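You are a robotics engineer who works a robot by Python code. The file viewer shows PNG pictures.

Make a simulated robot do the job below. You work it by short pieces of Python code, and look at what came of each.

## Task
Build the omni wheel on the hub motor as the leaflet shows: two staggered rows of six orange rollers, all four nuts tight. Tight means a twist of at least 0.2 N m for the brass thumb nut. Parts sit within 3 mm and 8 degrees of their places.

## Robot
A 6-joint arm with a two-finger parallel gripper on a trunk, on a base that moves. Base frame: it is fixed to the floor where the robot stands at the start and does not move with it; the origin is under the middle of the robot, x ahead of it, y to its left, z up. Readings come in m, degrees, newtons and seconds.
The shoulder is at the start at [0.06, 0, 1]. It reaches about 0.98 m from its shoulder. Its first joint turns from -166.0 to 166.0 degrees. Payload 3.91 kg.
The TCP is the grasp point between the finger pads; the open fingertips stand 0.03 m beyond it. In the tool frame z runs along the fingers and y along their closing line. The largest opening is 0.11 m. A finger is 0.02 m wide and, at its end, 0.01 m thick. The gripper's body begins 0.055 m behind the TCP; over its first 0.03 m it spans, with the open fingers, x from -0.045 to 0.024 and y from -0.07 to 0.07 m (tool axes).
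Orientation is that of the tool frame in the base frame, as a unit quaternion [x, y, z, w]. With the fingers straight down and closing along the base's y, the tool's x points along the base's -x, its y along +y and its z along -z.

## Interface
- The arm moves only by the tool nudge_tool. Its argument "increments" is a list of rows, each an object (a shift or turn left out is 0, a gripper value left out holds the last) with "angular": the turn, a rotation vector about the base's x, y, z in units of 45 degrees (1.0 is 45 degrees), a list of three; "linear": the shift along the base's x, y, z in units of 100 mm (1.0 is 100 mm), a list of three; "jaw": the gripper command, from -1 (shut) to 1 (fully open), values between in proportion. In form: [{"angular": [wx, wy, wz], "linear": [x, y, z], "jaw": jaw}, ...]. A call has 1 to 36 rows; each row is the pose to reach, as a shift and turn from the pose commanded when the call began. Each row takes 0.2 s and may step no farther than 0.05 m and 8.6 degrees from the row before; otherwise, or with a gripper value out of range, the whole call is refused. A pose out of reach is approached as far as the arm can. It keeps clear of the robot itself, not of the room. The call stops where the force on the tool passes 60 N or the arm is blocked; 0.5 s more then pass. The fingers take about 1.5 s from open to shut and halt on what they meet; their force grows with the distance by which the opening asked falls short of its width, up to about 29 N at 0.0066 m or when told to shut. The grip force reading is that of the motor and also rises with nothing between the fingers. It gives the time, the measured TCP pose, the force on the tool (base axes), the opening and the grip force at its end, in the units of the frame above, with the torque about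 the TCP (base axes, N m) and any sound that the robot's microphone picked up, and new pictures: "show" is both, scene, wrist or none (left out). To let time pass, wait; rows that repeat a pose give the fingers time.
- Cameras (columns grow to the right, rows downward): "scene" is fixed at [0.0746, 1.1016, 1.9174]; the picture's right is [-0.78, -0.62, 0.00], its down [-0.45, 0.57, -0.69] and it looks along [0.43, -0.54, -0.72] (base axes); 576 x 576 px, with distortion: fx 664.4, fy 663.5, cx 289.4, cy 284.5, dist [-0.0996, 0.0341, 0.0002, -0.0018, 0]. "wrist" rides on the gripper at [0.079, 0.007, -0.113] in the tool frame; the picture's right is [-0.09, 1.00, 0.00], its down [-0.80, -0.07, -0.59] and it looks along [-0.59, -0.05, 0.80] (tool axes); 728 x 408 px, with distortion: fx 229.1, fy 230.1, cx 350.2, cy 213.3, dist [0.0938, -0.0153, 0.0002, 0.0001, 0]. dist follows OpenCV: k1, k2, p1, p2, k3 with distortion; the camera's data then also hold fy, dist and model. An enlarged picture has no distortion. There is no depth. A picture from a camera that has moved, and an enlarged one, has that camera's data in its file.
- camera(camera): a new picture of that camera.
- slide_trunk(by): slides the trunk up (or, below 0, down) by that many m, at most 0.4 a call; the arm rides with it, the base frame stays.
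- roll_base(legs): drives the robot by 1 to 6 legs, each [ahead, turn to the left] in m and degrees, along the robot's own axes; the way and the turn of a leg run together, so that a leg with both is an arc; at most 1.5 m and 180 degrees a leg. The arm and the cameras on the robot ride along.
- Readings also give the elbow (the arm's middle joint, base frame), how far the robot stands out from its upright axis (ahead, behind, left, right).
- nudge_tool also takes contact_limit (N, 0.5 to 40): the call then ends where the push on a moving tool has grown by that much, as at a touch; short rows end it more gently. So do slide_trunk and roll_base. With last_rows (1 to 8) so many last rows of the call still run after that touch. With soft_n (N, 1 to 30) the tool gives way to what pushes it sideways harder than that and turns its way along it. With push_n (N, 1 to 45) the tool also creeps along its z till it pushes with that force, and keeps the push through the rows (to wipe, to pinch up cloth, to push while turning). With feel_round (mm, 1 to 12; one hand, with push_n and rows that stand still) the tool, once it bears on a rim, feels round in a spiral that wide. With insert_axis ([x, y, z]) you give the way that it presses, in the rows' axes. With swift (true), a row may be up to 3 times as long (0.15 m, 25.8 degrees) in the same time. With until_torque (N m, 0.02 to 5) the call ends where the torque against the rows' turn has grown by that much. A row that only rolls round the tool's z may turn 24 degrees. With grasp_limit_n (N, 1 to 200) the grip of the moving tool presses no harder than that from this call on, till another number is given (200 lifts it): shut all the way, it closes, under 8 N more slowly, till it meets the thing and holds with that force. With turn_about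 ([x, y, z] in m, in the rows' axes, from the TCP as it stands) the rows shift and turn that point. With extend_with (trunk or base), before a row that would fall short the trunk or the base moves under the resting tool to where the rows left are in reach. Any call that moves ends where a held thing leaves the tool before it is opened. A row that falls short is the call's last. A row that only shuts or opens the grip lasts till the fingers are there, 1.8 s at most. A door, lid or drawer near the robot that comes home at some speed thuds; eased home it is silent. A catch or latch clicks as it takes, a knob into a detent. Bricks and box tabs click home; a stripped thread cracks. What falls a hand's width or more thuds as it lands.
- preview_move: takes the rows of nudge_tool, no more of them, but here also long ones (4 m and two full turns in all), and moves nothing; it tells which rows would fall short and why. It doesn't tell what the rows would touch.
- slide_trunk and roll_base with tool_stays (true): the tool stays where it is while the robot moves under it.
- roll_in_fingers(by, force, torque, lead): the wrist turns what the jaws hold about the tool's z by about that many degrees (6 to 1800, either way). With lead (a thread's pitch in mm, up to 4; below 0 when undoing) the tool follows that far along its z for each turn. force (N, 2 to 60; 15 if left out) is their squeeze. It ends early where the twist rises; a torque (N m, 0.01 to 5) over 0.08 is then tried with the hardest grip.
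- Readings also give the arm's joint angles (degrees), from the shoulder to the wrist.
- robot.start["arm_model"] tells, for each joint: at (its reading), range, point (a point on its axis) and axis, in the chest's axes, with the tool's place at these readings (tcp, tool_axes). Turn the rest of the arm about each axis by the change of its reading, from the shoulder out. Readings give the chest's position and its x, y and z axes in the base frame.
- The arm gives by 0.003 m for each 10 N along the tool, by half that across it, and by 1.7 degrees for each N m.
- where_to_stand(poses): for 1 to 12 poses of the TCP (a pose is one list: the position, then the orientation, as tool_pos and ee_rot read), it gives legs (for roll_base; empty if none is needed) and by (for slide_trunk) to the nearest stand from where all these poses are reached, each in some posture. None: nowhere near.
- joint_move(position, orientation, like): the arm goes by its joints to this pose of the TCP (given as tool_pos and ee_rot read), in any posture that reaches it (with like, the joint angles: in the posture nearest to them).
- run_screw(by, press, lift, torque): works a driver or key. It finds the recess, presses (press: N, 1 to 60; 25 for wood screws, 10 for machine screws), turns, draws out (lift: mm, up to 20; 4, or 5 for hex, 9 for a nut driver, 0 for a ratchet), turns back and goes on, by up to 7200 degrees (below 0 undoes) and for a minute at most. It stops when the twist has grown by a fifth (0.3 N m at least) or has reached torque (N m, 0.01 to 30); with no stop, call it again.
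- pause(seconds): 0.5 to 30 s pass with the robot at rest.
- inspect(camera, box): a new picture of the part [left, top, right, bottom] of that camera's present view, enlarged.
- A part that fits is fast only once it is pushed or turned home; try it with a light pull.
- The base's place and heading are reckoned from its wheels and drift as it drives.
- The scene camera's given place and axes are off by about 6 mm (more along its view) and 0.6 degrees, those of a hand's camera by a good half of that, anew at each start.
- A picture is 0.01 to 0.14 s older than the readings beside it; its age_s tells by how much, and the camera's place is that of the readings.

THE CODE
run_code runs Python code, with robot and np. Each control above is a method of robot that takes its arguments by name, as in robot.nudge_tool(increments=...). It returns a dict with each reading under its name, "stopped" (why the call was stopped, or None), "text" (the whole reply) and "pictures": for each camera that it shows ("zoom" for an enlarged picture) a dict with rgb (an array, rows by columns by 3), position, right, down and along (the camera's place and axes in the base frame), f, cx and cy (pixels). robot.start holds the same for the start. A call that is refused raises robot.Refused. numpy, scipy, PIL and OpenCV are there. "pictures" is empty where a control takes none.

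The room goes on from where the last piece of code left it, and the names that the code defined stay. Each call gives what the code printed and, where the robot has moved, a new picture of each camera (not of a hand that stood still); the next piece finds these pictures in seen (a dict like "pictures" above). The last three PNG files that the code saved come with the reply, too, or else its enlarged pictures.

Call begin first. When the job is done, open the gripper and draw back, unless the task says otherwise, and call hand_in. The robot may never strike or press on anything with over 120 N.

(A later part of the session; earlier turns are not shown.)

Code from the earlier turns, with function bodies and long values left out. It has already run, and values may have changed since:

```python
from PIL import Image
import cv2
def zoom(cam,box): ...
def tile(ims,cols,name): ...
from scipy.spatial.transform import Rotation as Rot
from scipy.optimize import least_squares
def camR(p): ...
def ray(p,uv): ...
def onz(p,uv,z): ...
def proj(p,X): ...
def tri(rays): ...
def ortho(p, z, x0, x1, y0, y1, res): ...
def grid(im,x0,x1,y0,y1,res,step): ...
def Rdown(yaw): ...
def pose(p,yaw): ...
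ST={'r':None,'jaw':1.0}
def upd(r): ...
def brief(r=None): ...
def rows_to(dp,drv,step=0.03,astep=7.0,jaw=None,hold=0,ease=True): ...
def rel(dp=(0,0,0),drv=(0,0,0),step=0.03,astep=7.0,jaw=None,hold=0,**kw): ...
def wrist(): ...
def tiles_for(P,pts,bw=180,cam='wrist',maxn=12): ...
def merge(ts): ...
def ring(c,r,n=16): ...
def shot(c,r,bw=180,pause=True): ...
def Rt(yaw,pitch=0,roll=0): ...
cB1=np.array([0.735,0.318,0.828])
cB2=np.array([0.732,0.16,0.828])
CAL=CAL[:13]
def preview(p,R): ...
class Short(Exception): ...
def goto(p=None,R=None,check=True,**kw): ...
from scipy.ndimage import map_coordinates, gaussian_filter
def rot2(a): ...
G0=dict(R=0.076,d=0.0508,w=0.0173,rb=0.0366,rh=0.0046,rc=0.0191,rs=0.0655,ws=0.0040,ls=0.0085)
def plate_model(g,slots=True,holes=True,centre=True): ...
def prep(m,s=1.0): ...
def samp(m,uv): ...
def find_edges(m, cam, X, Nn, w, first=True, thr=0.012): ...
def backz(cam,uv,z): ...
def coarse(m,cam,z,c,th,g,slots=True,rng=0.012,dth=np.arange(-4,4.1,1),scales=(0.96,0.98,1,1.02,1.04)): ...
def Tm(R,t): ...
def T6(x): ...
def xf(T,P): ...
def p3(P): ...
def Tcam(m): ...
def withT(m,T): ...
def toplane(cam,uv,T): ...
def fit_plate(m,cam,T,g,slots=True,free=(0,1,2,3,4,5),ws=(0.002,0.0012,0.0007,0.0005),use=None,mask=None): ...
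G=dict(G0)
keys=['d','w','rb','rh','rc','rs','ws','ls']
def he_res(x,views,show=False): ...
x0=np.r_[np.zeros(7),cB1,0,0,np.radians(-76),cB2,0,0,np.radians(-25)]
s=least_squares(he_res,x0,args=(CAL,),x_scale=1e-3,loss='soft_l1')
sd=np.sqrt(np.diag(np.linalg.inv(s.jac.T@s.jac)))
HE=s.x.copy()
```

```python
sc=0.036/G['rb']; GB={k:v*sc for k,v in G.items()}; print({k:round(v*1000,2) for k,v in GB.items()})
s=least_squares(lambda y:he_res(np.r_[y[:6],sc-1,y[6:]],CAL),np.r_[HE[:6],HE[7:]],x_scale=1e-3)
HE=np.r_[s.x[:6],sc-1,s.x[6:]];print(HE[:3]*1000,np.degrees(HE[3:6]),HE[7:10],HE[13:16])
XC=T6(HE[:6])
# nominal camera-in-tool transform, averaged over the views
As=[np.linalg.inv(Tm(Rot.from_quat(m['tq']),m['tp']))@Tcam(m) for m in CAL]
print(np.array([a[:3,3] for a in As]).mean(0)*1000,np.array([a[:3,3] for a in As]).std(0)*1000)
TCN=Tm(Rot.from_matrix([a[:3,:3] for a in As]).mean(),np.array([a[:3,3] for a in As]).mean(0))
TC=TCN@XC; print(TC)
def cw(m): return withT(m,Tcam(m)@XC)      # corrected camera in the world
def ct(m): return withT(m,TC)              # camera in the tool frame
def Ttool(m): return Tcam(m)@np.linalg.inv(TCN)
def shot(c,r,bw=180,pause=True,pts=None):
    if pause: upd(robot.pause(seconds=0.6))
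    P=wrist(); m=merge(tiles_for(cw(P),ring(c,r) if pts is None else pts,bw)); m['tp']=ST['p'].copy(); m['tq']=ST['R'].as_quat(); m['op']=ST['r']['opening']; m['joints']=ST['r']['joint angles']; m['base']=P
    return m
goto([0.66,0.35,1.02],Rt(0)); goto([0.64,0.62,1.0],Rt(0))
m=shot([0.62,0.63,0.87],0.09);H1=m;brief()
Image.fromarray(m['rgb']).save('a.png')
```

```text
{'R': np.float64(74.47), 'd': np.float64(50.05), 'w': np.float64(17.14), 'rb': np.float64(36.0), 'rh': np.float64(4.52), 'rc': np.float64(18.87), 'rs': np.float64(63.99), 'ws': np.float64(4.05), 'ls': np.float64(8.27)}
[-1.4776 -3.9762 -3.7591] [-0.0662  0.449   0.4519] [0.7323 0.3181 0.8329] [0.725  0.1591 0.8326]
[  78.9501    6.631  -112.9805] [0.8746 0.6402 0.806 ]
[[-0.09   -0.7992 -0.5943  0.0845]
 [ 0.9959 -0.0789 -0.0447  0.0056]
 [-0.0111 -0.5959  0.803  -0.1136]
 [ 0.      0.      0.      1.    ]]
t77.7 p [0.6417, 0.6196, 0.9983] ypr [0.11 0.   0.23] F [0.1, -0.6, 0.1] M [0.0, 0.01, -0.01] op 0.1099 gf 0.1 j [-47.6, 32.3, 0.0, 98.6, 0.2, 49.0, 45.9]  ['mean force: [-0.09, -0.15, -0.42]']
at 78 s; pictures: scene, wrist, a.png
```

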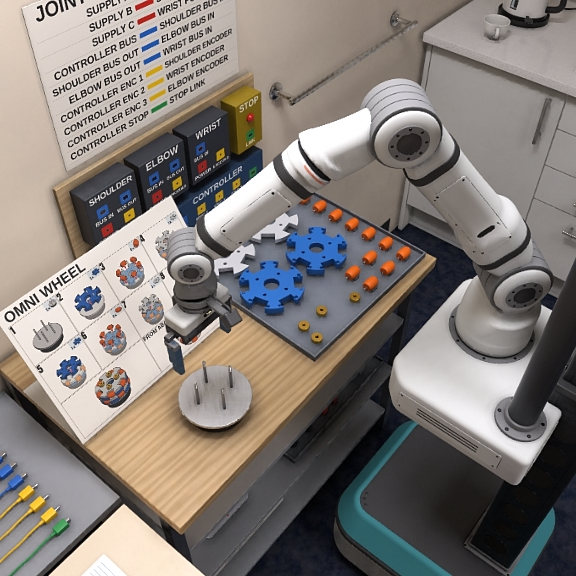

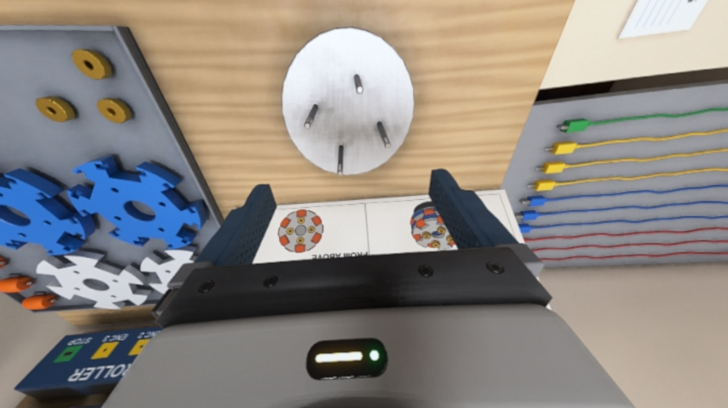

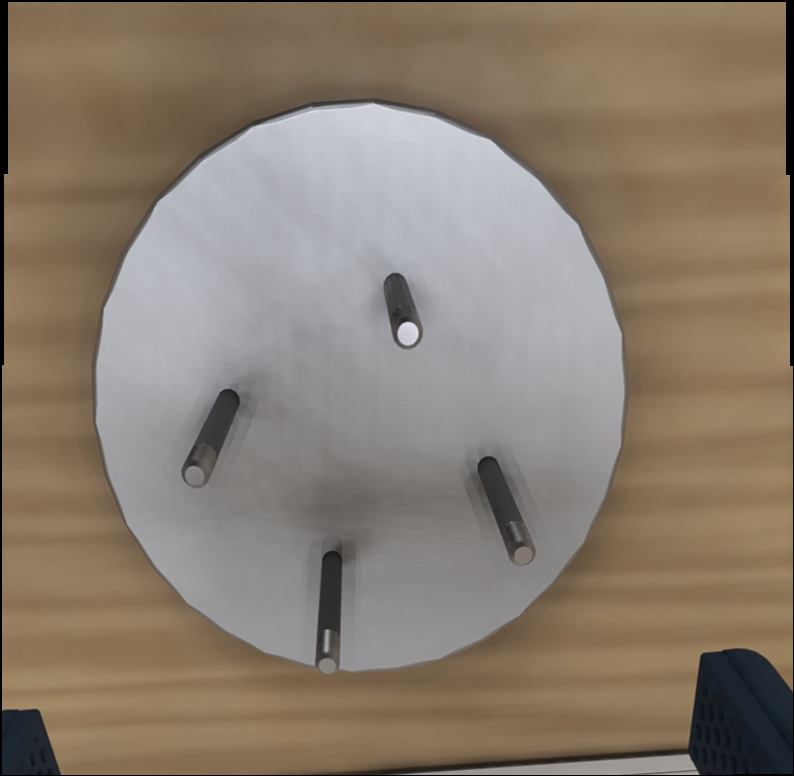

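```python
tips=np.array([(407.5,333),(523,554.5),(327.3,665),(194.3,476)])
feet=np.array([(394.5,284),(487.5,466.5),(332,559),(229.5,399)])
def sq(c,th,r=0.036): return np.array([[c[0]+r*np.cos(th+k*np.pi/2),c[1]+r*np.sin(th+k*np.pi/2),c[2]] for k in range(4)])
for uv in (tips,feet):
    q=backz(cw(H1),uv,0.88); c=q.mean(0); th=np.arctan2(*(q[0]-c)[1::-1]); 
    sgn=np.sign(np.cross(q[0]-c,q[1]-c)[2]); o=[0,1,2,3] if sgn>0 else [0,3,2,1]
    s=least_squares(lambda x:(proj(cw(H1),sq(x[:3],x[3]))-uv[o]).ravel(),np.r_[c,th])
    print(s.x[:3],np.degrees(s.x[3]),s.fun)
def setjaw(op,hold=0,**kw):
    j=float(np.clip(op/0.055-1,-1,1)); ST['jaw']=j
    return upd(robot.nudge_tool(increments=[{'jaw':j}]*(1+hold),**kw))
FI=[]
for op in (0.11,0.07,0.03,0.0):
    setjaw(op,1); brief()
    P=wrist(); o=ST['r']['opening']/2
    pts=np.array([[x,y,z] for x in(-0.014,0.014) for y in(-o-0.016,o+0.016) for z in(0.035,-0.01)])
    m=merge(tiles_for(ct(P),pts,121)); m['op']=ST['r']['opening']; FI.append(m)
def draw(m,cam,lines,col=(0,255,0),sc=1):
    im=cv2.resize(m['rgb'] if isinstance(m,dict) else m,None,fx=sc,fy=sc,interpolation=cv2.INTER_CUBIC) if sc!=1 else (m['rgb'] if isinstance(m,dict) else m).copy()
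    for L in lines:
        uv=(proj(cam,np.array(L))+0.5)*sc-0.5; cv2.polylines(im,[np.round(uv*16).astype(np.int32)],False,col,1,cv2.LINE_AA,4)
    return im
def gam(im,g=0.6): return (255*(im/255.)**g).astype(np.uint8)
def finger_lines(op,zt=0.03):
    L=[]
    for s in(1,-1):
        y=s*op/2; L.append([[0.01,y,0],[0.01,y,zt],[-0.01,y,zt],[-0.01,y,0]]); L.append([[0.01,y,zt],[0.01,y+s*0.01,zt]])
    return L
tile([draw(gam(m['rgb']),ct(m),finger_lines(m['op'])) for m in FI],1,'a.png')
setjaw(0.11)
```

```text
[0.6233 0.6202 0.9104] 161.28505495092313 [-0.1573  0.0854  0.1018 -0.2593  0.0519  0.233   0.0241 -0.0409]
[0.6231 0.6204 0.8429] 161.0977677155877 [ 0.7252  0.8302 -0.8285 -0.0132 -0.0905  0.0326  0.145  -0.94  ]
t78.1 p [0.6417, 0.6195, 0.9984] ypr [0.11 0.   0.23] F [-0.2, -0.5, 0.1] M [-0.03, 0.0, -0.02] op 0.1099 gf 0.2 j [-47.6, 32.2, 0.0, 98.6, 0.2, 48.9, 45.9]  ['mean force: [-0.08, -0.2, -0.36]', "joints allow a turn about the tool's z of: [120.0, -210.0]"]
t79.3 p [0.6418, 0.6196, 0.9981] ypr [0.11 0.   0.23] F [0.0, 0.1, 0.3] M [-0.02, 0.03, -0.02] op 0.0701 gf 0.2 j [-47.6, 32.3, 0.0, 98.6, 0.2, 48.9, 45.9]  ['mean force: [0.06, -0.12, -0.23]', "joints allow a turn about the tool's z of: [120.0, -210.0]"]
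t80.5 p [0.6415, 0.6223, 0.9989] ypr [0.11 0.   0.23] F [0.1, 0.1, -0.1] M [0.02, 0.0, 0.0] op 0.0301 gf 0.0 j [-47.6, 32.2, 0.0, 98.5, 0.2, 49.1, 45.9]  ['mean force: [0.2, 0.26, 0.22]', "joints allow a turn about the tool's z of: [120.0, -210.0]"]
t81.7 p [0.6413, 0.622, 0.9984] ypr [0.11 0.   0.23] F [-0.6, -0.2, -0.4] M [-0.01, 0.01, -0.01] op 0.0 gf 22.5 j [-47.6, 32.2, 0.0, 98.6, 0.2, 49.0, 45.9]  ['mean force: [-0.17, -0.29, 0.18]', "joints allow a turn about the tool's z of: [120.0, -210.0]"]
at 84 s; pictures: scene, wrist
```

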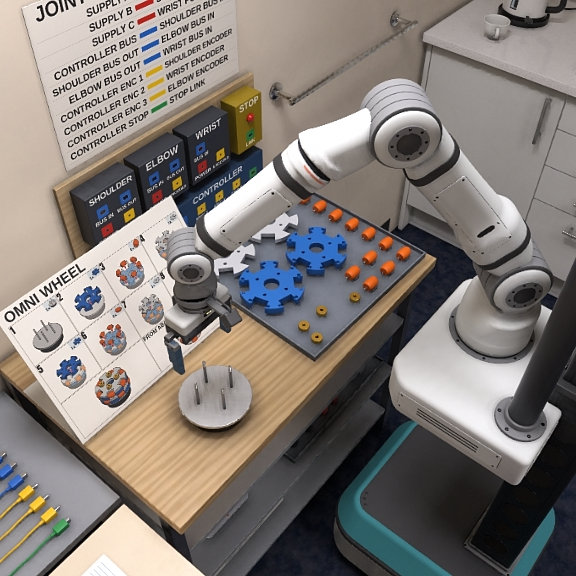

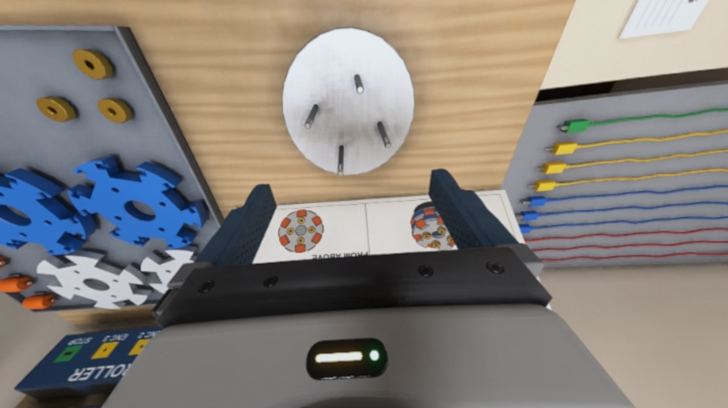

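View /workdir/runs/start0/a.png

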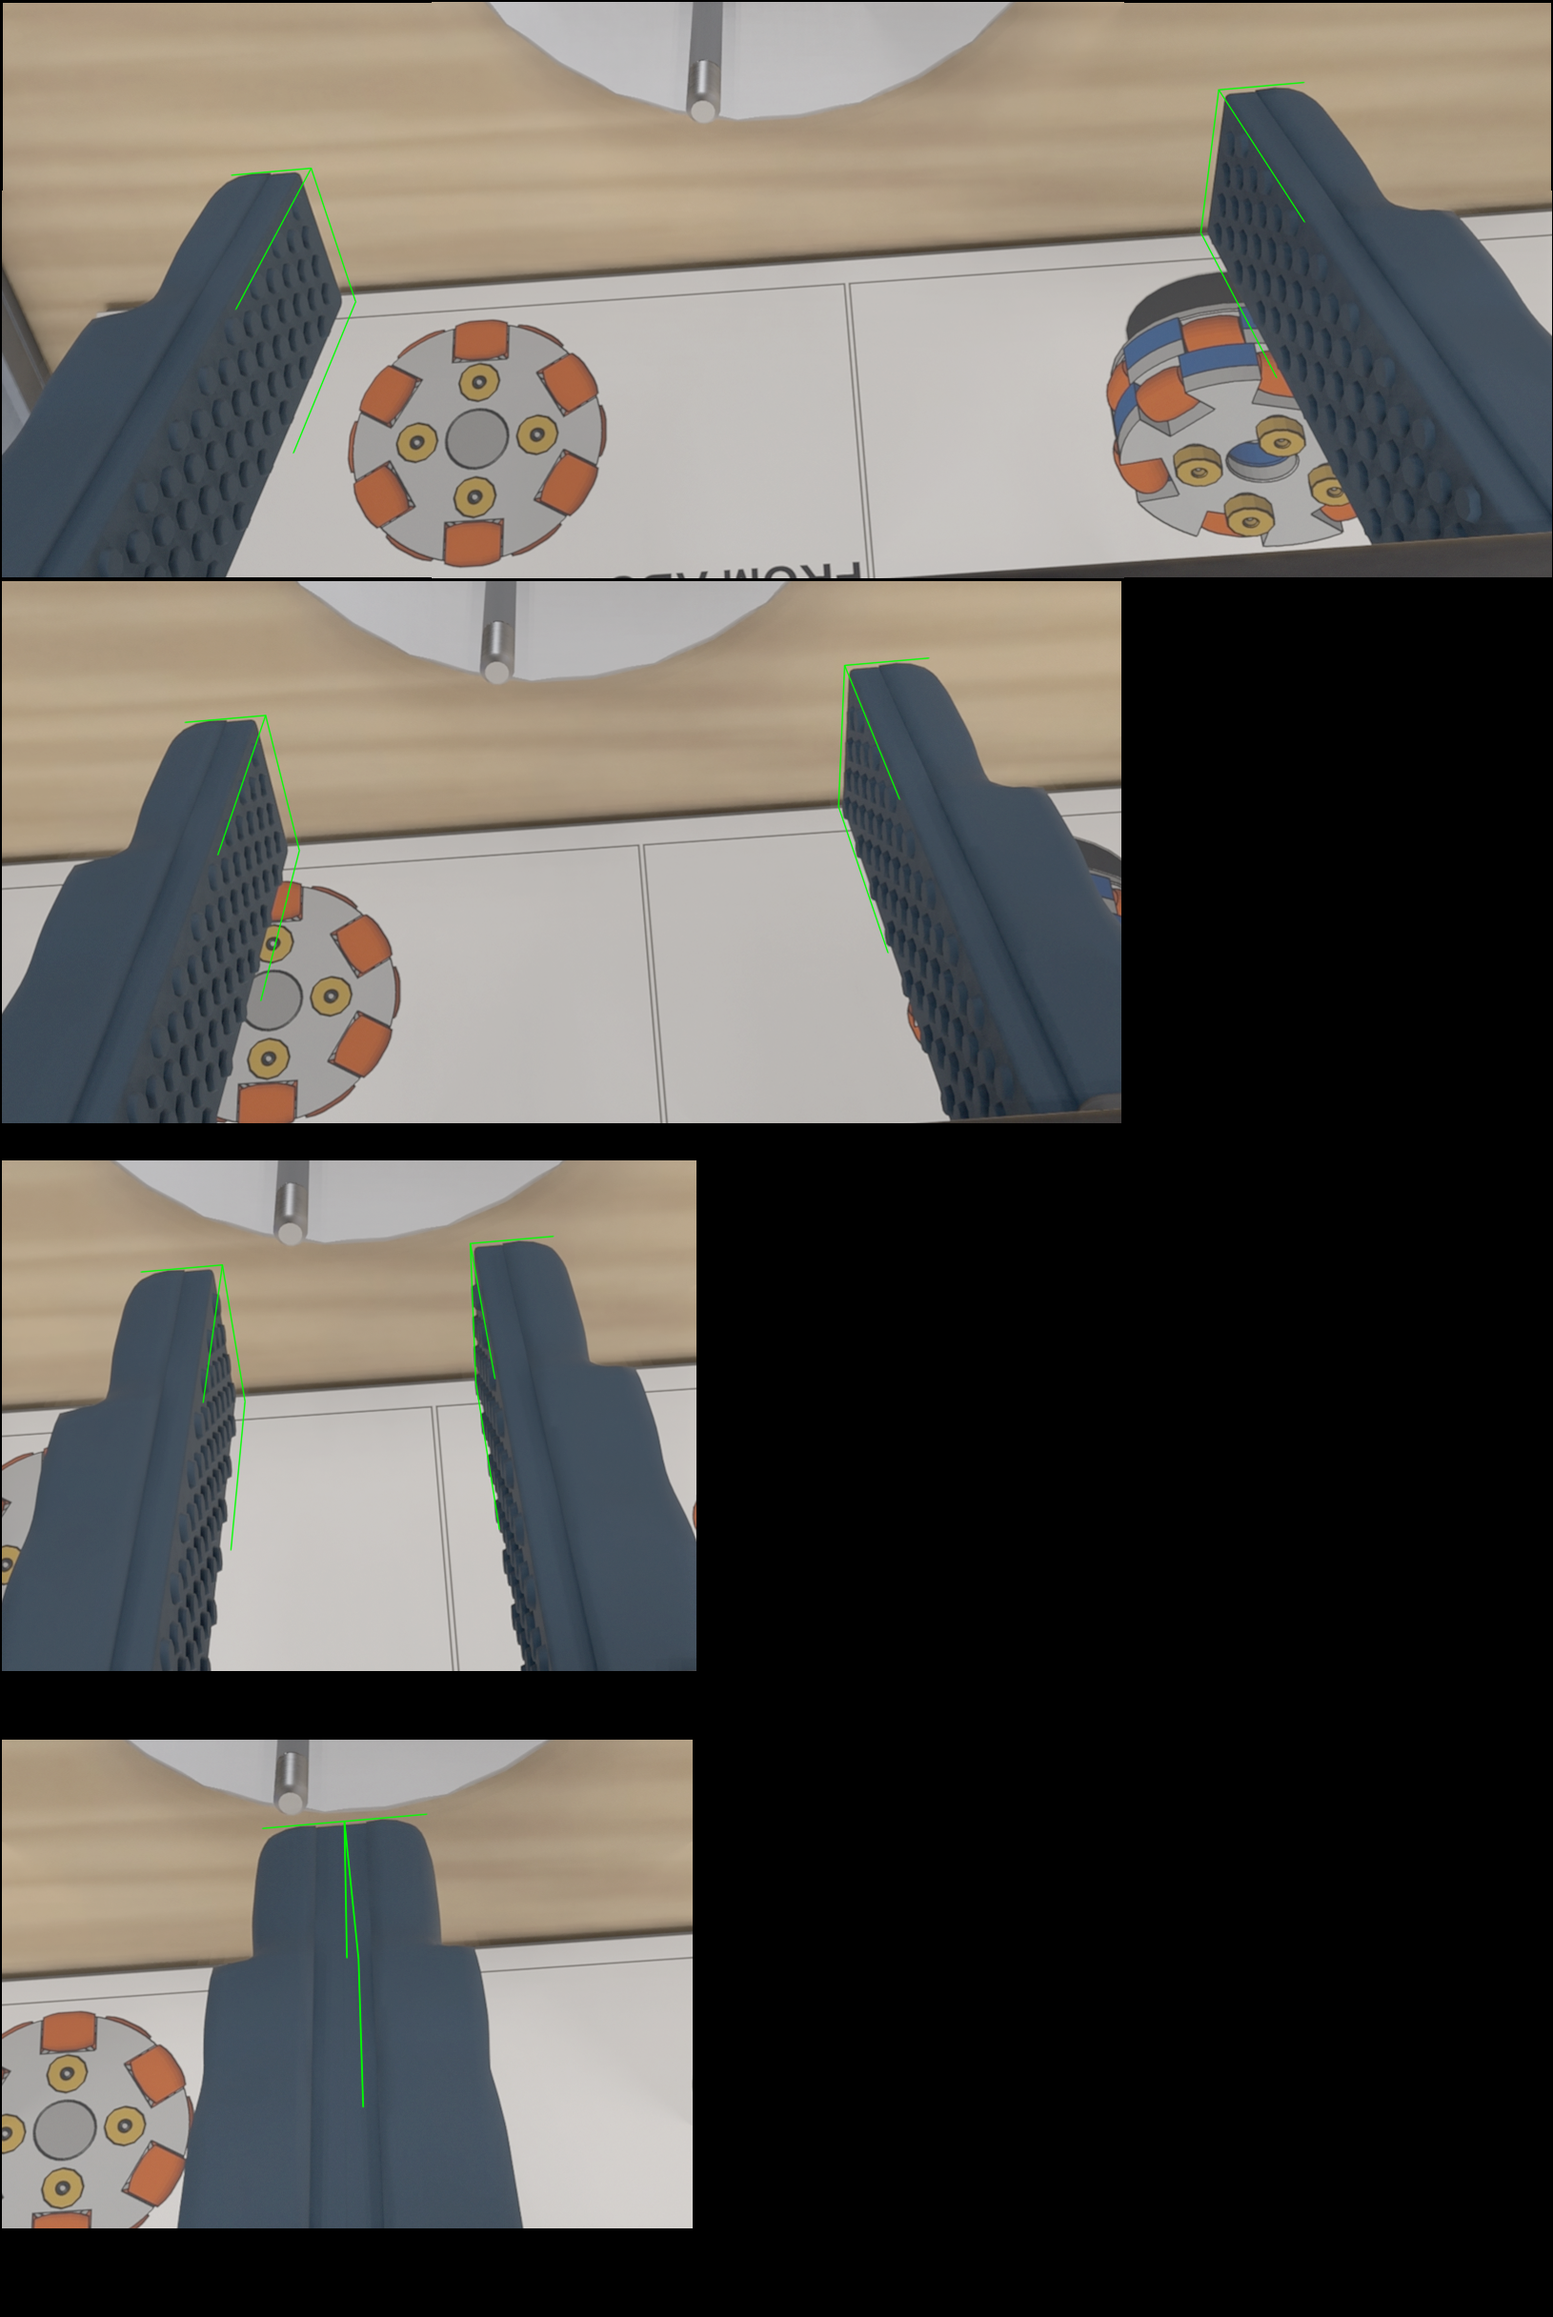

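```python
k=1630/1568; h=max(m['rgb'].shape[0] for m in FI)
obs={'Lf':[(0,303,175),(1,258,727),(2,215,1283)],'Rf':[(0,1237,95),(1,858,676),(2,479,1259)],'Lb':[(0,345,305),(1,290,858),(2,237,1412)],'Rb':[(0,1220,234),(1,851,815),(2,482,1396)]}
for n,o in obs.items():
    sg=-1 if n[0]=='L' else 1; rs=[]
    for i,u,v in o:
        oo,d=ray(ct(FI[i]),(u*k,v*k-i*h)); rs.append((oo-[0,sg*FI[i]['op']/2,0],d))
    X,e=tri(rs); print(n,X*1000,np.array(e)*1000)
for i,(u,v) in enumerate([(710,112),(502,679),(293,1246),(293,1821)]): print(ray(ct(FI[i]),(u*k,v*k-i*h))[1])
m=CAL[12]; T,_,_,_=fit_plate(m,cw(m),np.linalg.inv(Tcam(m)@np.linalg.inv(Tcam(m)@XC))@m['T'],GB,ws=(0.003,0.002,0.001,0.0005))
P,N,Ty=plate_model(GB)
def plate_lines(g,T,z=0,slots=True):
    L=[];xo=np.sqrt(g['R']**2-g['w']**2);a0=np.arcsin(g['w']/g['R'])
    for k in range(6):
        Rm=rot2(k*np.pi/3);a=np.linspace(a0,np.pi/3-a0,10)
        L.append(np.vstack([[[xo,-g['w']],[g['d'],-g['w']],[g['d'],g['w']]],g['R']*np.c_[np.cos(a),np.sin(a)]])@Rm.T)
        if slots:
            for s in(1,-1): L.append(np.array([[g['rs']-g['ws'],s*g['w']],[g['rs']-g['ws'],s*(g['w']+g['ls'])],[g['rs']+g['ws'],s*(g['w']+g['ls'])],[g['rs']+g['ws'],s*g['w']]])@Rm.T)
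    a=np.linspace(0,2*np.pi,25);u=np.c_[np.cos(a),np.sin(a)]
    for k in range(4): L.append(g['rb']*np.array([np.cos(k*np.pi/2),np.sin(k*np.pi/2)])+g['rh']*u)
    L.append(g['rc']*u)
    return [xf(T,np.c_[l,np.full(len(l),z)]) for l in L]
def ortho_gen(m,cam,O,U,V,u0,u1,v0,v1,res):
    us=np.arange(u0,u1,res);vs=np.arange(v1,v0,-res);VV,UU=np.meshgrid(vs,us,indexing='ij')
    uv=proj(cam,O+UU.reshape(-1,1)*U+VV.reshape(-1,1)*V).astype(np.float32)
    return cv2.remap(m['rgb'],uv[:,0].reshape(UU.shape),uv[:,1].reshape(UU.shape),cv2.INTER_CUBIC)
def ticks(im,u0,u1,v0,v1,res,step=0.002,lab=0.004):
    im=im.copy();H,Wd=im.shape[:2]
    for u in np.arange(np.ceil(u0/step),u1/step)*step:
        c=int(round((u-u0)/res));big=abs(u/lab-round(u/lab))<1e-6; cv2.line(im,(c,0),(c,14 if big else 7),(0,255,0),1)
        if big: cv2.putText(im,'%d'%round(u*1000),(c-8,28),0,0.4,(255,255,0),1)
    for v in np.arange(np.ceil(v0/step),v1/step)*step:
        r=int(round((v1-v)/res));big=abs(v/lab-round(v/lab))<1e-6; cv2.line(im,(0,r),(14 if big else 7,r),(0,255,0),1)
        if big: cv2.putText(im,'%d'%round(v*1000),(16,r+4),0,0.4,(255,255,0),1)
    return im
ims=[]
for kk in range(6):
    Tk=T@Tm(Rot.from_euler('z',60*kk,degrees=True),[0,0,0])
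    for sg in (1,-1):
        O=xf(Tk,np.array([0,sg*GB['w'],0])); n=-sg*Tk[:3,1]; v=cw(m)['position']-xf(Tk,np.array([0.064,sg*GB['w'],0]))
        if n@v/np.linalg.norm(v)>0.45:
            a=(0.046,0.078,-0.02,0.004,0.00005); ims.append(ticks(gam(ortho_gen(m,cw(m),O,Tk[:3,0],Tk[:3,2],*a),0.5),*a))
tile(ims,2,'a.png'); print(len(ims),T)
```

```text
Lf [ 9.9386 -1.0273 28.8912] [0.0195 0.0644 0.0775]
Rf [ 9.9941  0.4485 28.7785] [0.0461 0.026  0.0705]
Lb [-8.5301 -0.9496 28.1464] [0.1675 0.0442 0.2116]
Rb [-8.3313  0.0651 27.2831] [0.0801 0.0935 0.0157]
[-0.4442 -0.0738  0.8929]
[-0.4445 -0.0741  0.8927]
[-0.4431 -0.0744  0.8934]
[-0.4448 -0.0735  0.8926]
3 [[ 0.9067  0.4217 -0.      0.7246]
 [-0.4217  0.9067 -0.0003  0.1584]
 [-0.0001  0.0003  1.      0.8321]
 [ 0.      0.      0.      1.    ]]
at 84 s; pictures: a.png
```

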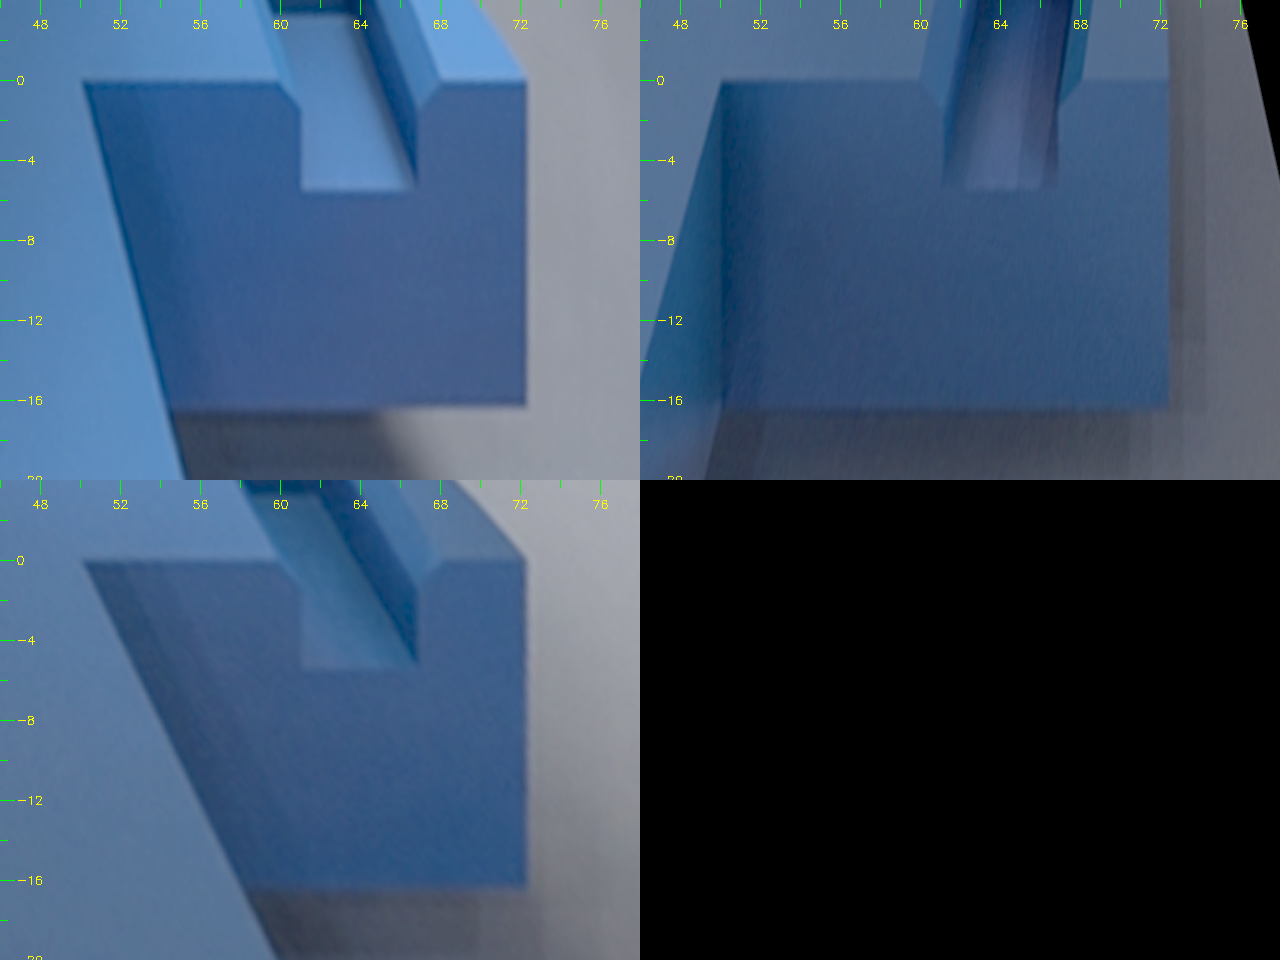

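```python
ST['cp']=ST['p'].copy(); ST['cR']=ST['R']; ST['var']=0.8**2; ST['varR']=0.2**2; ST['last']=ST['p'].copy()
def resync():
    ST['cp']=ST['p'].copy(); ST['cR']=ST['R']; ST['var']=0.9**2; ST['varR']=0.2**2
def absorb():
    e=ST['p']-ST['cp']; eR=(ST['R']*ST['cR'].inv()).as_rotvec()
    if np.linalg.norm(e)>0.006 or np.degrees(np.linalg.norm(eR))>2: resync(); return
    if np.linalg.norm(ST['r']['ft_force'][:2])>3 or abs(ST['r']['ft_force'][2])>5: return
    k=ST['var']/(ST['var']+0.9**2); ST['cp']=ST['cp']+k*e; ST['var']=ST['var']*(1-k)+0.0005
    k=ST['varR']/(ST['varR']+0.2**2); ST['cR']=Rot.from_rotvec(k*eR)*ST['cR']; ST['varR']=ST['varR']*(1-k)+0.00002
def rel(dp=(0,0,0),drv=(0,0,0),step=0.03,astep=7.0,jaw=None,hold=0,**kw):
    dp=np.array(dp,float);drv=np.array(drv,float)
    n=max(1,int(np.ceil(max(np.linalg.norm(dp)/step,np.linalg.norm(drv)/astep))))
    k=int(np.ceil(n/(35-hold)))
    for i in range(k):
        r=upd(robot.nudge_tool(increments=rows_to(dp/k,drv/k,step,astep,jaw,hold),**kw))
        if r['stopped'] or 'push_n' in kw or 'soft_n' in kw:
            resync()
            if r['stopped']: break
        else:
            ST['cp']=ST['cp']+dp/k; ST['cR']=Rot.from_rotvec(np.radians(drv/k))*ST['cR']
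            if np.linalg.norm(dp)>0.004 or np.linalg.norm(drv)>3: absorb()
    if jaw is not None: ST['jaw']=jaw
    return r
def goto(p=None,R=None,check=True,**kw):
    dp=np.zeros(3) if p is None else np.array(p)-ST['cp']
    drv=np.zeros(3) if R is None else np.degrees((R*ST['cR'].inv()).as_rotvec())
    r=rel(dp,drv,**kw)
    if check and 'contact_limit' not in kw:
        if r['stopped'] or (p is not None and np.linalg.norm(ST['p']-p)>0.005) or (R is not None and np.degrees((R*ST['R'].inv()).magnitude())>2):
            brief(); raise Short('did not arrive')
    return r
def yaw_of(R): return (R*Rot.from_quat([0,1,0,0]).inv()).as_euler('zyx',degrees=True)[0]
goto([0.62,0.36,1.0],Rt(0));brief()
goto([0.62,0.34,0.90],Rt(0));brief()
N1=shot([0.58,0.35,0.825],0.07,bw=150)
goto([0.62,0.13,0.90],Rt(0));brief()
R1=shot([0.58,0.12,0.828],0.1,bw=150)
a=(0.52,0.66,0.26,0.43,0.0002); Image.fromarray(grid(ortho(dict(cw(N1)),0.828,*a),*a,0.02)).save('a.png')
a=(0.52,0.70,0.0,0.26,0.0002); Image.fromarray(grid(ortho(dict(cw(R1)),0.828,*a),*a,0.02)).save('b.png')
```

```text
t85.8 p [0.6183, 0.3616, 0.9997] ypr [0.11 0.   0.34] F [0.4, 0.2, -0.4] M [-0.01, 0.0, 0.06] op 0.1099 gf 0.1 j [-22.3, 13.7, 0.0, 129.5, 0.5, 36.7, 20.3]  ["joints allow a turn about the tool's z of: [150.0, -190.0]"]
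t87.0 p [0.6204, 0.3405, 0.8996] ypr [-0.23 -0.11  0.11] F [0.0, 1.1, 0.4] M [0.01, -0.01, -0.03] op 0.1099 gf 0.1 j [-19.4, 27.0, 0.0, 132.9, 0.6, 20.0, 17.6]  ["joints allow a turn about the tool's z of: [150.0, -190.0]"]
t89.7 p [0.6211, 0.1285, 0.8994] ypr [-0.23  0.   -0.11] F [-0.5, 0.3, 0.4] M [0.06, 0.03, -0.01] op 0.1099 gf 0.1 j [13.0, 26.4, 0.0, 133.9, -0.6, 19.6, -13.6]  ["joints allow a turn about the tool's z of: [180.0, -160.0]"]
at 90 s; pictures: scene, wrist, a.png, b.png
```

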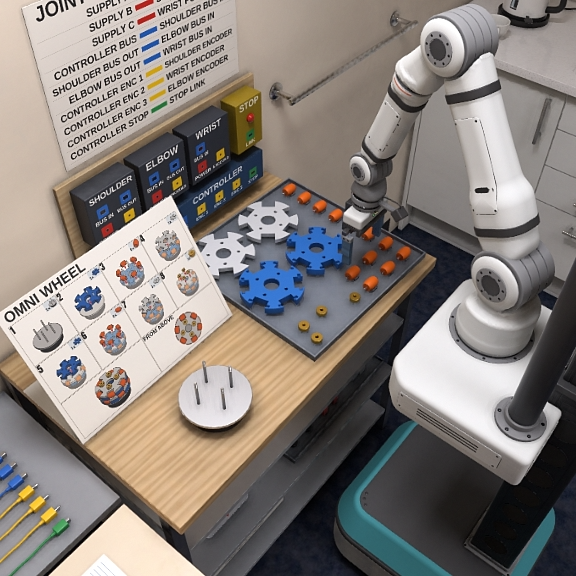

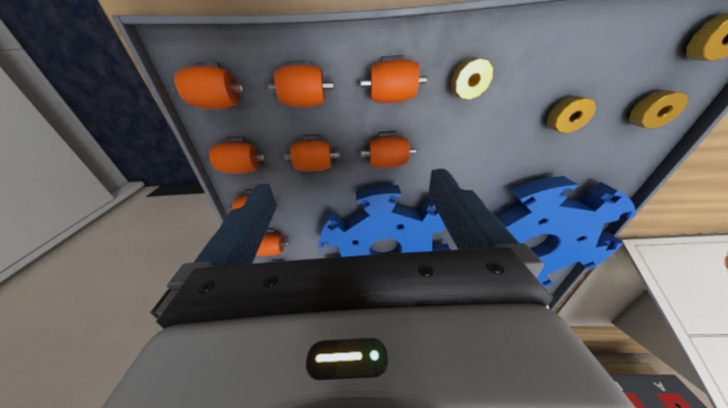

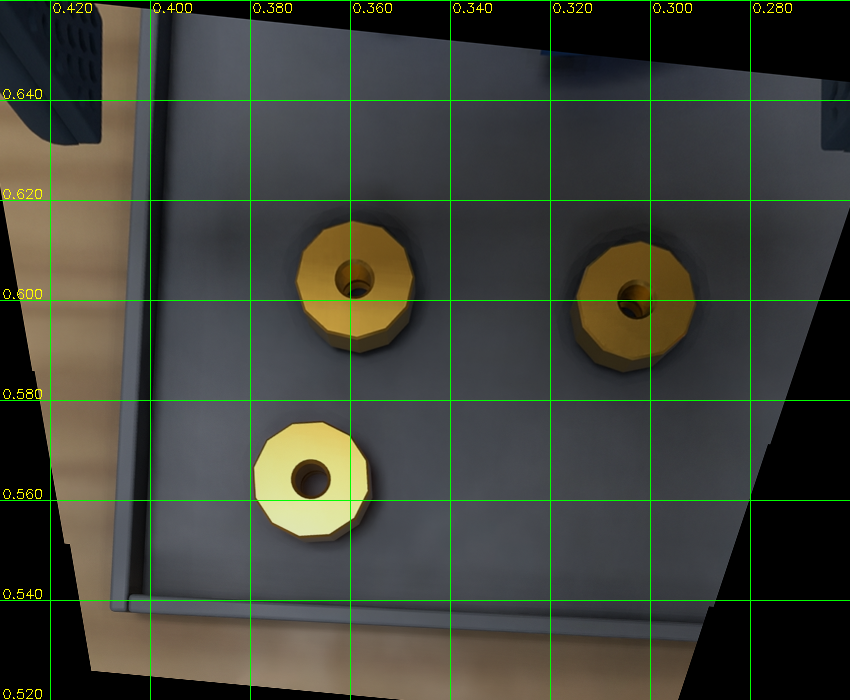

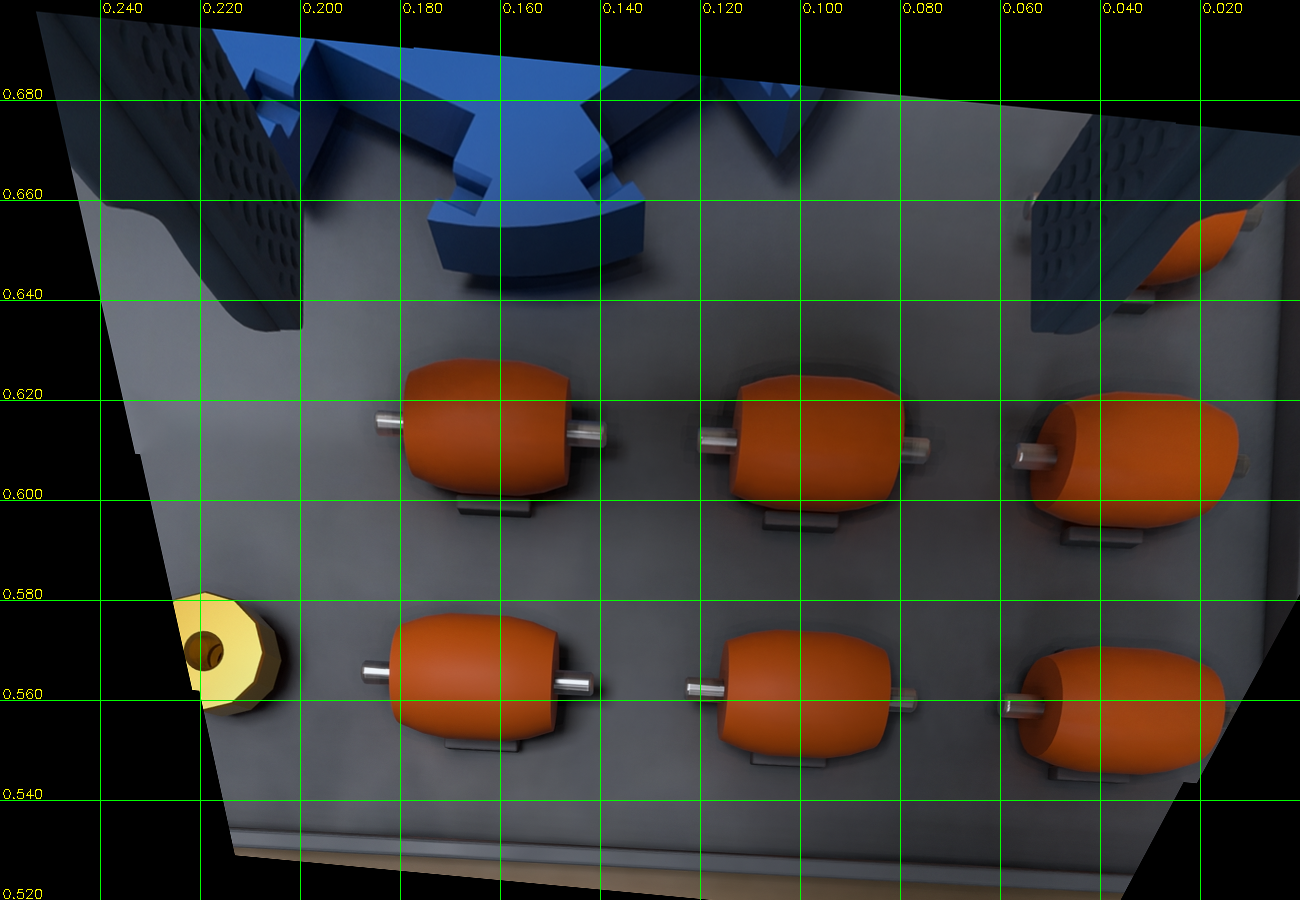

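```python
TC=Tm(Rot.identity(),[-0.0002,0.0003,0])@TC
def Rz(a): return Rot.from_euler('z',a,degrees=True)
def Tz(c,a): return Tm(Rz(a),c)
def eul(T): return Rot.from_matrix(T[:3,:3]).as_euler('zyx',degrees=True)
def Tnow(m):
    # tool pose of a shot: orientation from the camera axes, position averaged from both readings
    T=Ttool(m); T[:3,3]=(T[:3,3]+m['tp'])/2; return T
def cw(m): return withT(m,Tnow(m)@TC)
def cw0(P): return withT(P,Tcam(P)@XC)
def shot(c,r,bw=180,pause=True,pts=None):
    if pause: upd(robot.pause(seconds=0.5))
    P=wrist(); m=merge(tiles_for(cw0(P),ring(c,r) if pts is None else pts,bw)); m['tp']=ST['p'].copy(); m['tq']=ST['R'].as_quat(); m['op']=ST['r']['opening']; m['joints']=ST['r']['joint angles']; m['base']=P; m['cp']=ST['cp'].copy(); m['cR']=ST['cR']
    return m
def locate_plate(m,c,th,g,slots=True,rng=0.004,dth=(-2,-1,0,1,2),**kw):
    cam=cw(m); b=coarse(m,cam,c[2],c,th,g,slots,rng=rng,dth=dth,scales=(0.99,1,1.01))
    cc=cam['position']+(np.array([b[1],b[2],c[2]])-cam['position'])/b[4]
    T,uv,k,res=fit_plate(m,cam,Tz(cc,b[3]),g,slots,**kw)
    Tt=np.linalg.inv(Tnow(m))@T
    print('plate world',T[:3,3],eul(T),'n',k.sum(),'med',round(np.median(abs(res))*1000,3),'in tool mm',Tt[:3,3]*1000)
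    return T,Tt
B1=np.array([0.7323,0.3181,0.8327]);B2=np.array([0.7250,0.1591,0.8327])
goto([B1[0],B1[1],0.90],Rt(14.1));goto([B1[0],B1[1],0.875],Rt(14.1),step=0.01);brief()
m=shot(B1,0.08);T,Tt=locate_plate(m,B1,-75.9,GB)
Image.fromarray(draw(m,cw(m),plate_lines(GB,T))).save('a.png')
```

```text
t93.5 p [0.7323, 0.3186, 0.8735] ypr [14.01  0.03  0.23] F [0.6, -0.2, 0.0] M [-0.01, 0.01, 0.0] op 0.1099 gf 0.1 j [-12.8, 38.1, 0.0, 114.3, 0.3, 27.6, -2.9]  ["joints allow a turn about the tool's z of: [170.0, -170.0]"]
plate world [0.7323 0.3187 0.832 ] [-75.8966   0.0678   0.1225] n 498 med 0.036 in tool mm [-0.7928 -0.4028 42.0516]
at 94 s; pictures: scene, wrist, a.png
```

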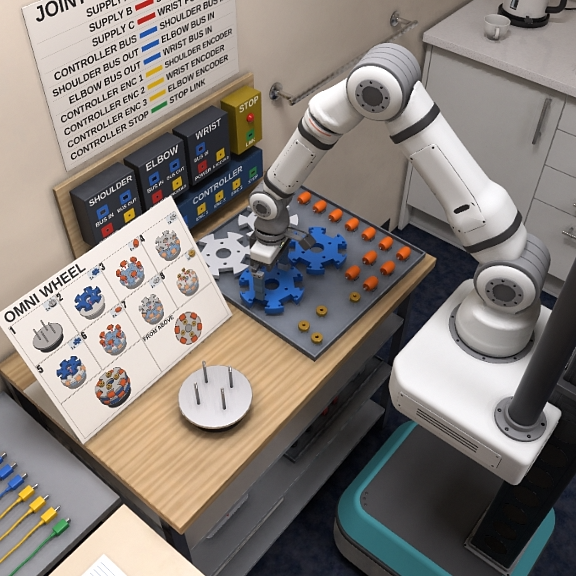

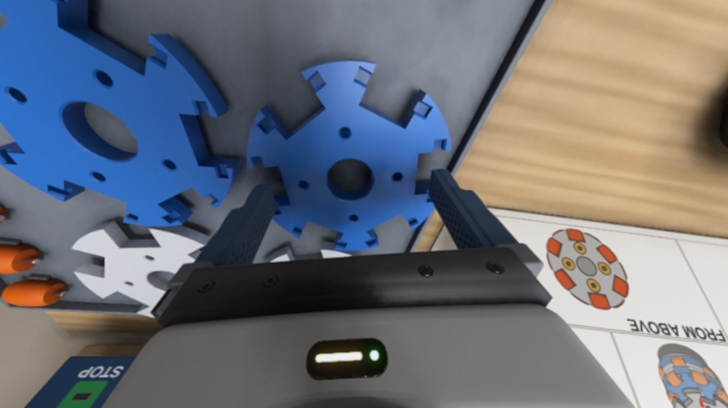

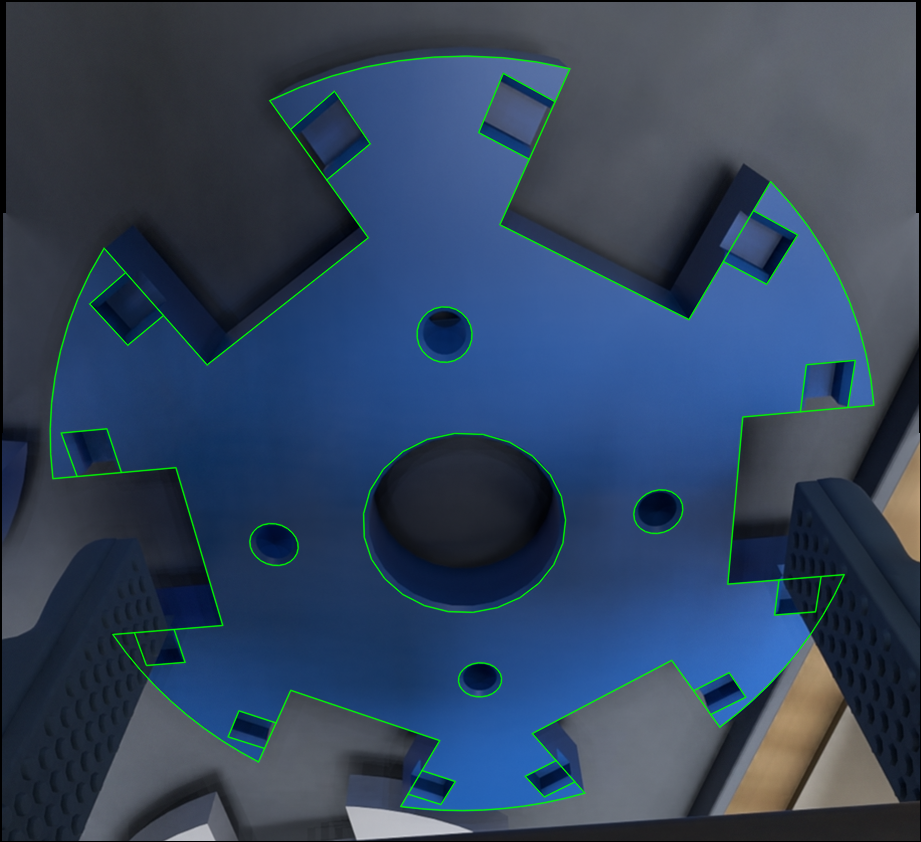

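```python
d=Tnow(m)[:3,:3]@(Tt[:3,3]-[0,0,0.017]); print(d)
rel(d,step=0.004,contact_limit=6);brief()
upd(robot.nudge_tool(increments=[{'jaw':-1}]*2,grasp_limit_n=25));ST['jaw']=-1;brief()
rel([0,0,0.015],step=0.003);brief()
rel([0,0,0.05],step=0.01);brief()
def held_plate(g,slots,zt=0.017,yaw=None,show='a.png'):
    upd(robot.pause(seconds=0.5)); Tw=Tm(ST['R'],ST['p']); c=xf(Tw,np.array([0,0,zt]))
    m=shot(c,0.078,pause=False); T,Tt=locate_plate(m,c,yaw_of(ST['R'])+(-90 if yaw is None else yaw),g,slots)
    if show: Image.fromarray(draw(m,cw(m),plate_lines(g,T,slots=slots))).save(show)
    print('rel. rotation',eul(Tm(Rot.from_quat([0,1,0,0]),[0,0,0])@Tt))
    return m,T,Tt
m,T,Tt=held_plate(GB,True)
```

```text
[ 0.0008 -0.0001 -0.0251]
t95.7 p [0.7323, 0.3182, 0.849] ypr [14.01  0.03  0.23] F [-0.2, -0.8, 0.7] M [0.02, -0.01, 0.02] op 0.1099 gf 0.1 j [-12.8, 41.3, 0.0, 113.9, 0.3, 24.8, -3.0]  ["joints allow a turn about the tool's z of: [170.0, -170.0]"]
t97.0 p [0.7319, 0.3178, 0.8489] ypr [14.14  0.01  0.11] F [-0.9, 0.7, 0.9] M [0.15, 0.11, 0.02] op 0.0999 gf 23.1 j [-12.8, 41.3, 0.0, 114.0, 0.1, 24.7, -2.9]  ['mean force: [-0.01, -0.09, 0.12]', "joints allow a turn about the tool's z of: [170.0, -170.0]"]
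t98.3 p [0.734, 0.3169, 0.8641] ypr [14.14  0.   -0.  ] F [-0.5, -0.2, -2.0] M [-0.03, 0.0, -0.01] op 0.0999 gf 23.2 j [-12.8, 39.4, 0.0, 114.1, -0.2, 26.4, -2.5]  ["joints allow a turn about the tool's z of: [170.0, -170.0]"]
t99.8 p [0.7325, 0.3185, 0.9153] ypr [14.14  0.   -0.  ] F [-0.1, -0.1, -2.5] M [0.01, 0.02, 0.02] op 0.0999 gf 22.7 j [-12.9, 33.2, 0.0, 114.4, -0.2, 32.2, -2.5]  ["joints allow a turn about the tool's z of: [170.0, -170.0]"]
plate world [0.7346 0.3181 0.8976] [-75.8159  -0.0408  -0.259 ] n 447 med 0.039 in tool mm [-0.6713 -0.0858 16.8312]
rel. rotation [-90.03     0.0098  -0.0797]
at 100 s; pictures: scene, wrist, a.png
```

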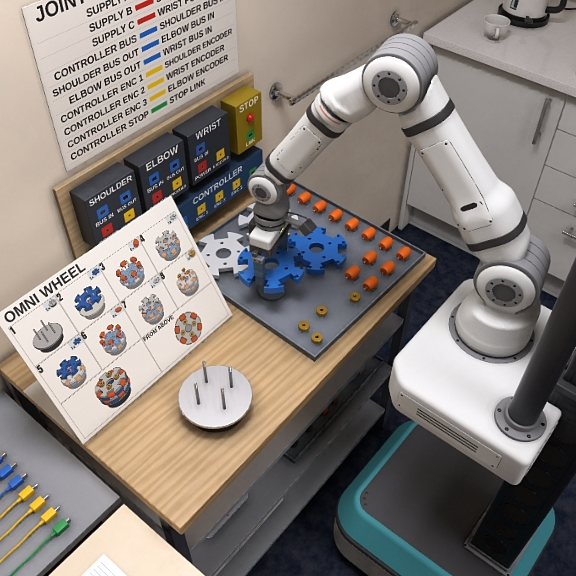

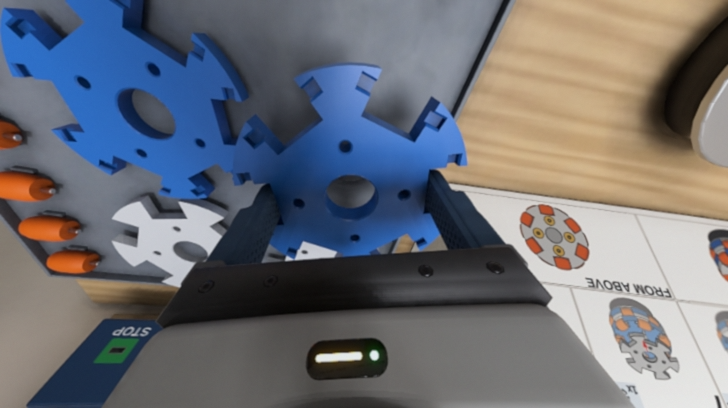

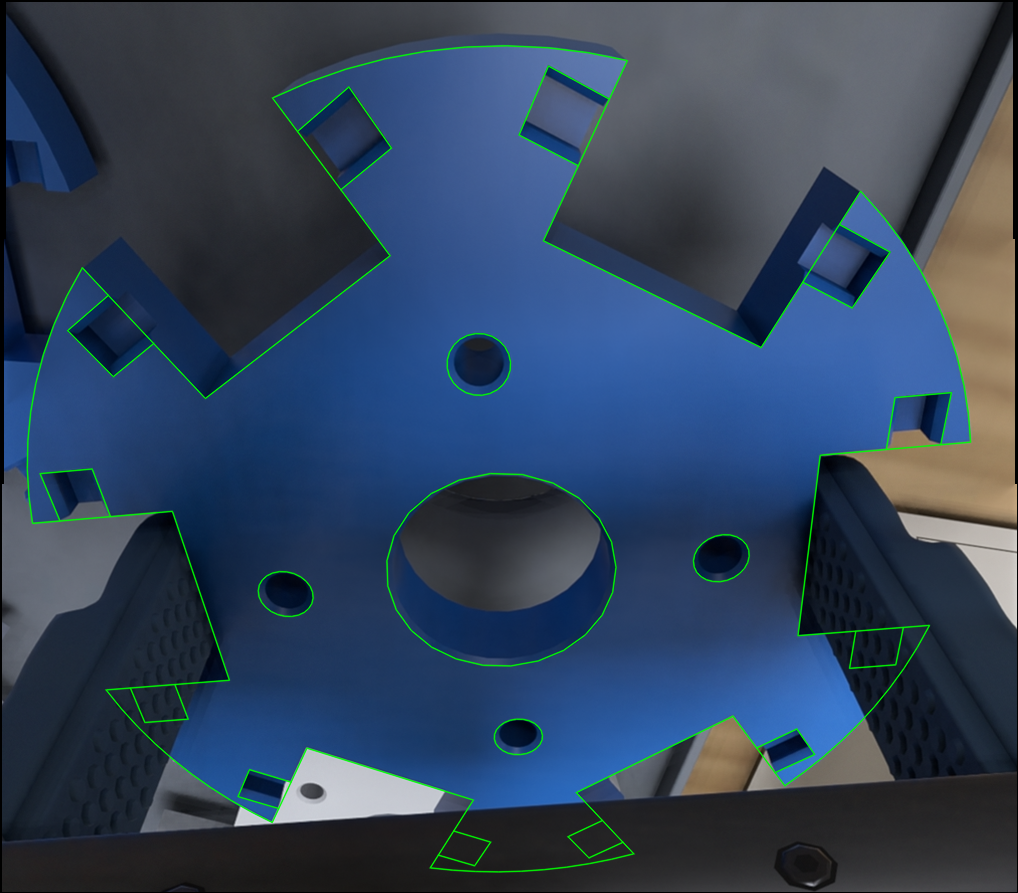

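```python
HT=Tt.copy()
HUB=np.array([0.6233,0.6208,0.9104]); HA=-18.75
def above_hub(HT,th,zt,off=0.0):
    # tool pose that puts the held plate's top at height zt, hole-aligned pocket at angle th; off: shift against tool x
    Tw=Tz([HUB[0],HUB[1],zt],th)@np.linalg.inv(HT); R=Rot.from_matrix(Tw[:3,:3]); return Tw[:3,3]-off*Tw[:3,0],R
goto([0.65,0.36,0.99],Rt(0),step=0.02)
p,R=above_hub(HT,HA-90,0.9104+0.0164+0.005,0.047);print(p,yaw_of(R))
goto([p[0]-0.02,p[1],0.99],R,step=0.025);goto(p,R,step=0.008);brief()
upd(robot.pause(seconds=0.5));m=shot(xf(Tm(ST['R'],ST['p']),np.array([0.03,0,0.025])),0.07,bw=150,pause=False)
cam=cw(m)
L=[ring(s_,0.002,24) for s_ in sq(HUB,np.radians(HA))]
Image.fromarray(draw(m,cam,L+plate_lines(GB,Tnow(m)@HT))).save('a.png')
```

```text
[0.6672 0.606  0.9486] -18.720001477724797
t106.2 p [0.6668, 0.6069, 0.9486] ypr [-18.76   0.02  -0.11] F [0.9, 0.7, -3.1] M [-0.01, -0.01, 0.0] op 0.0999 gf 23.0 j [-44.8, 37.6, 0.0, 98.2, -0.1, 44.3, 62.2]  ["joints allow a turn about the tool's z of: [110.0, -230.0]"]
at 107 s; pictures: scene, wrist, a.png
```

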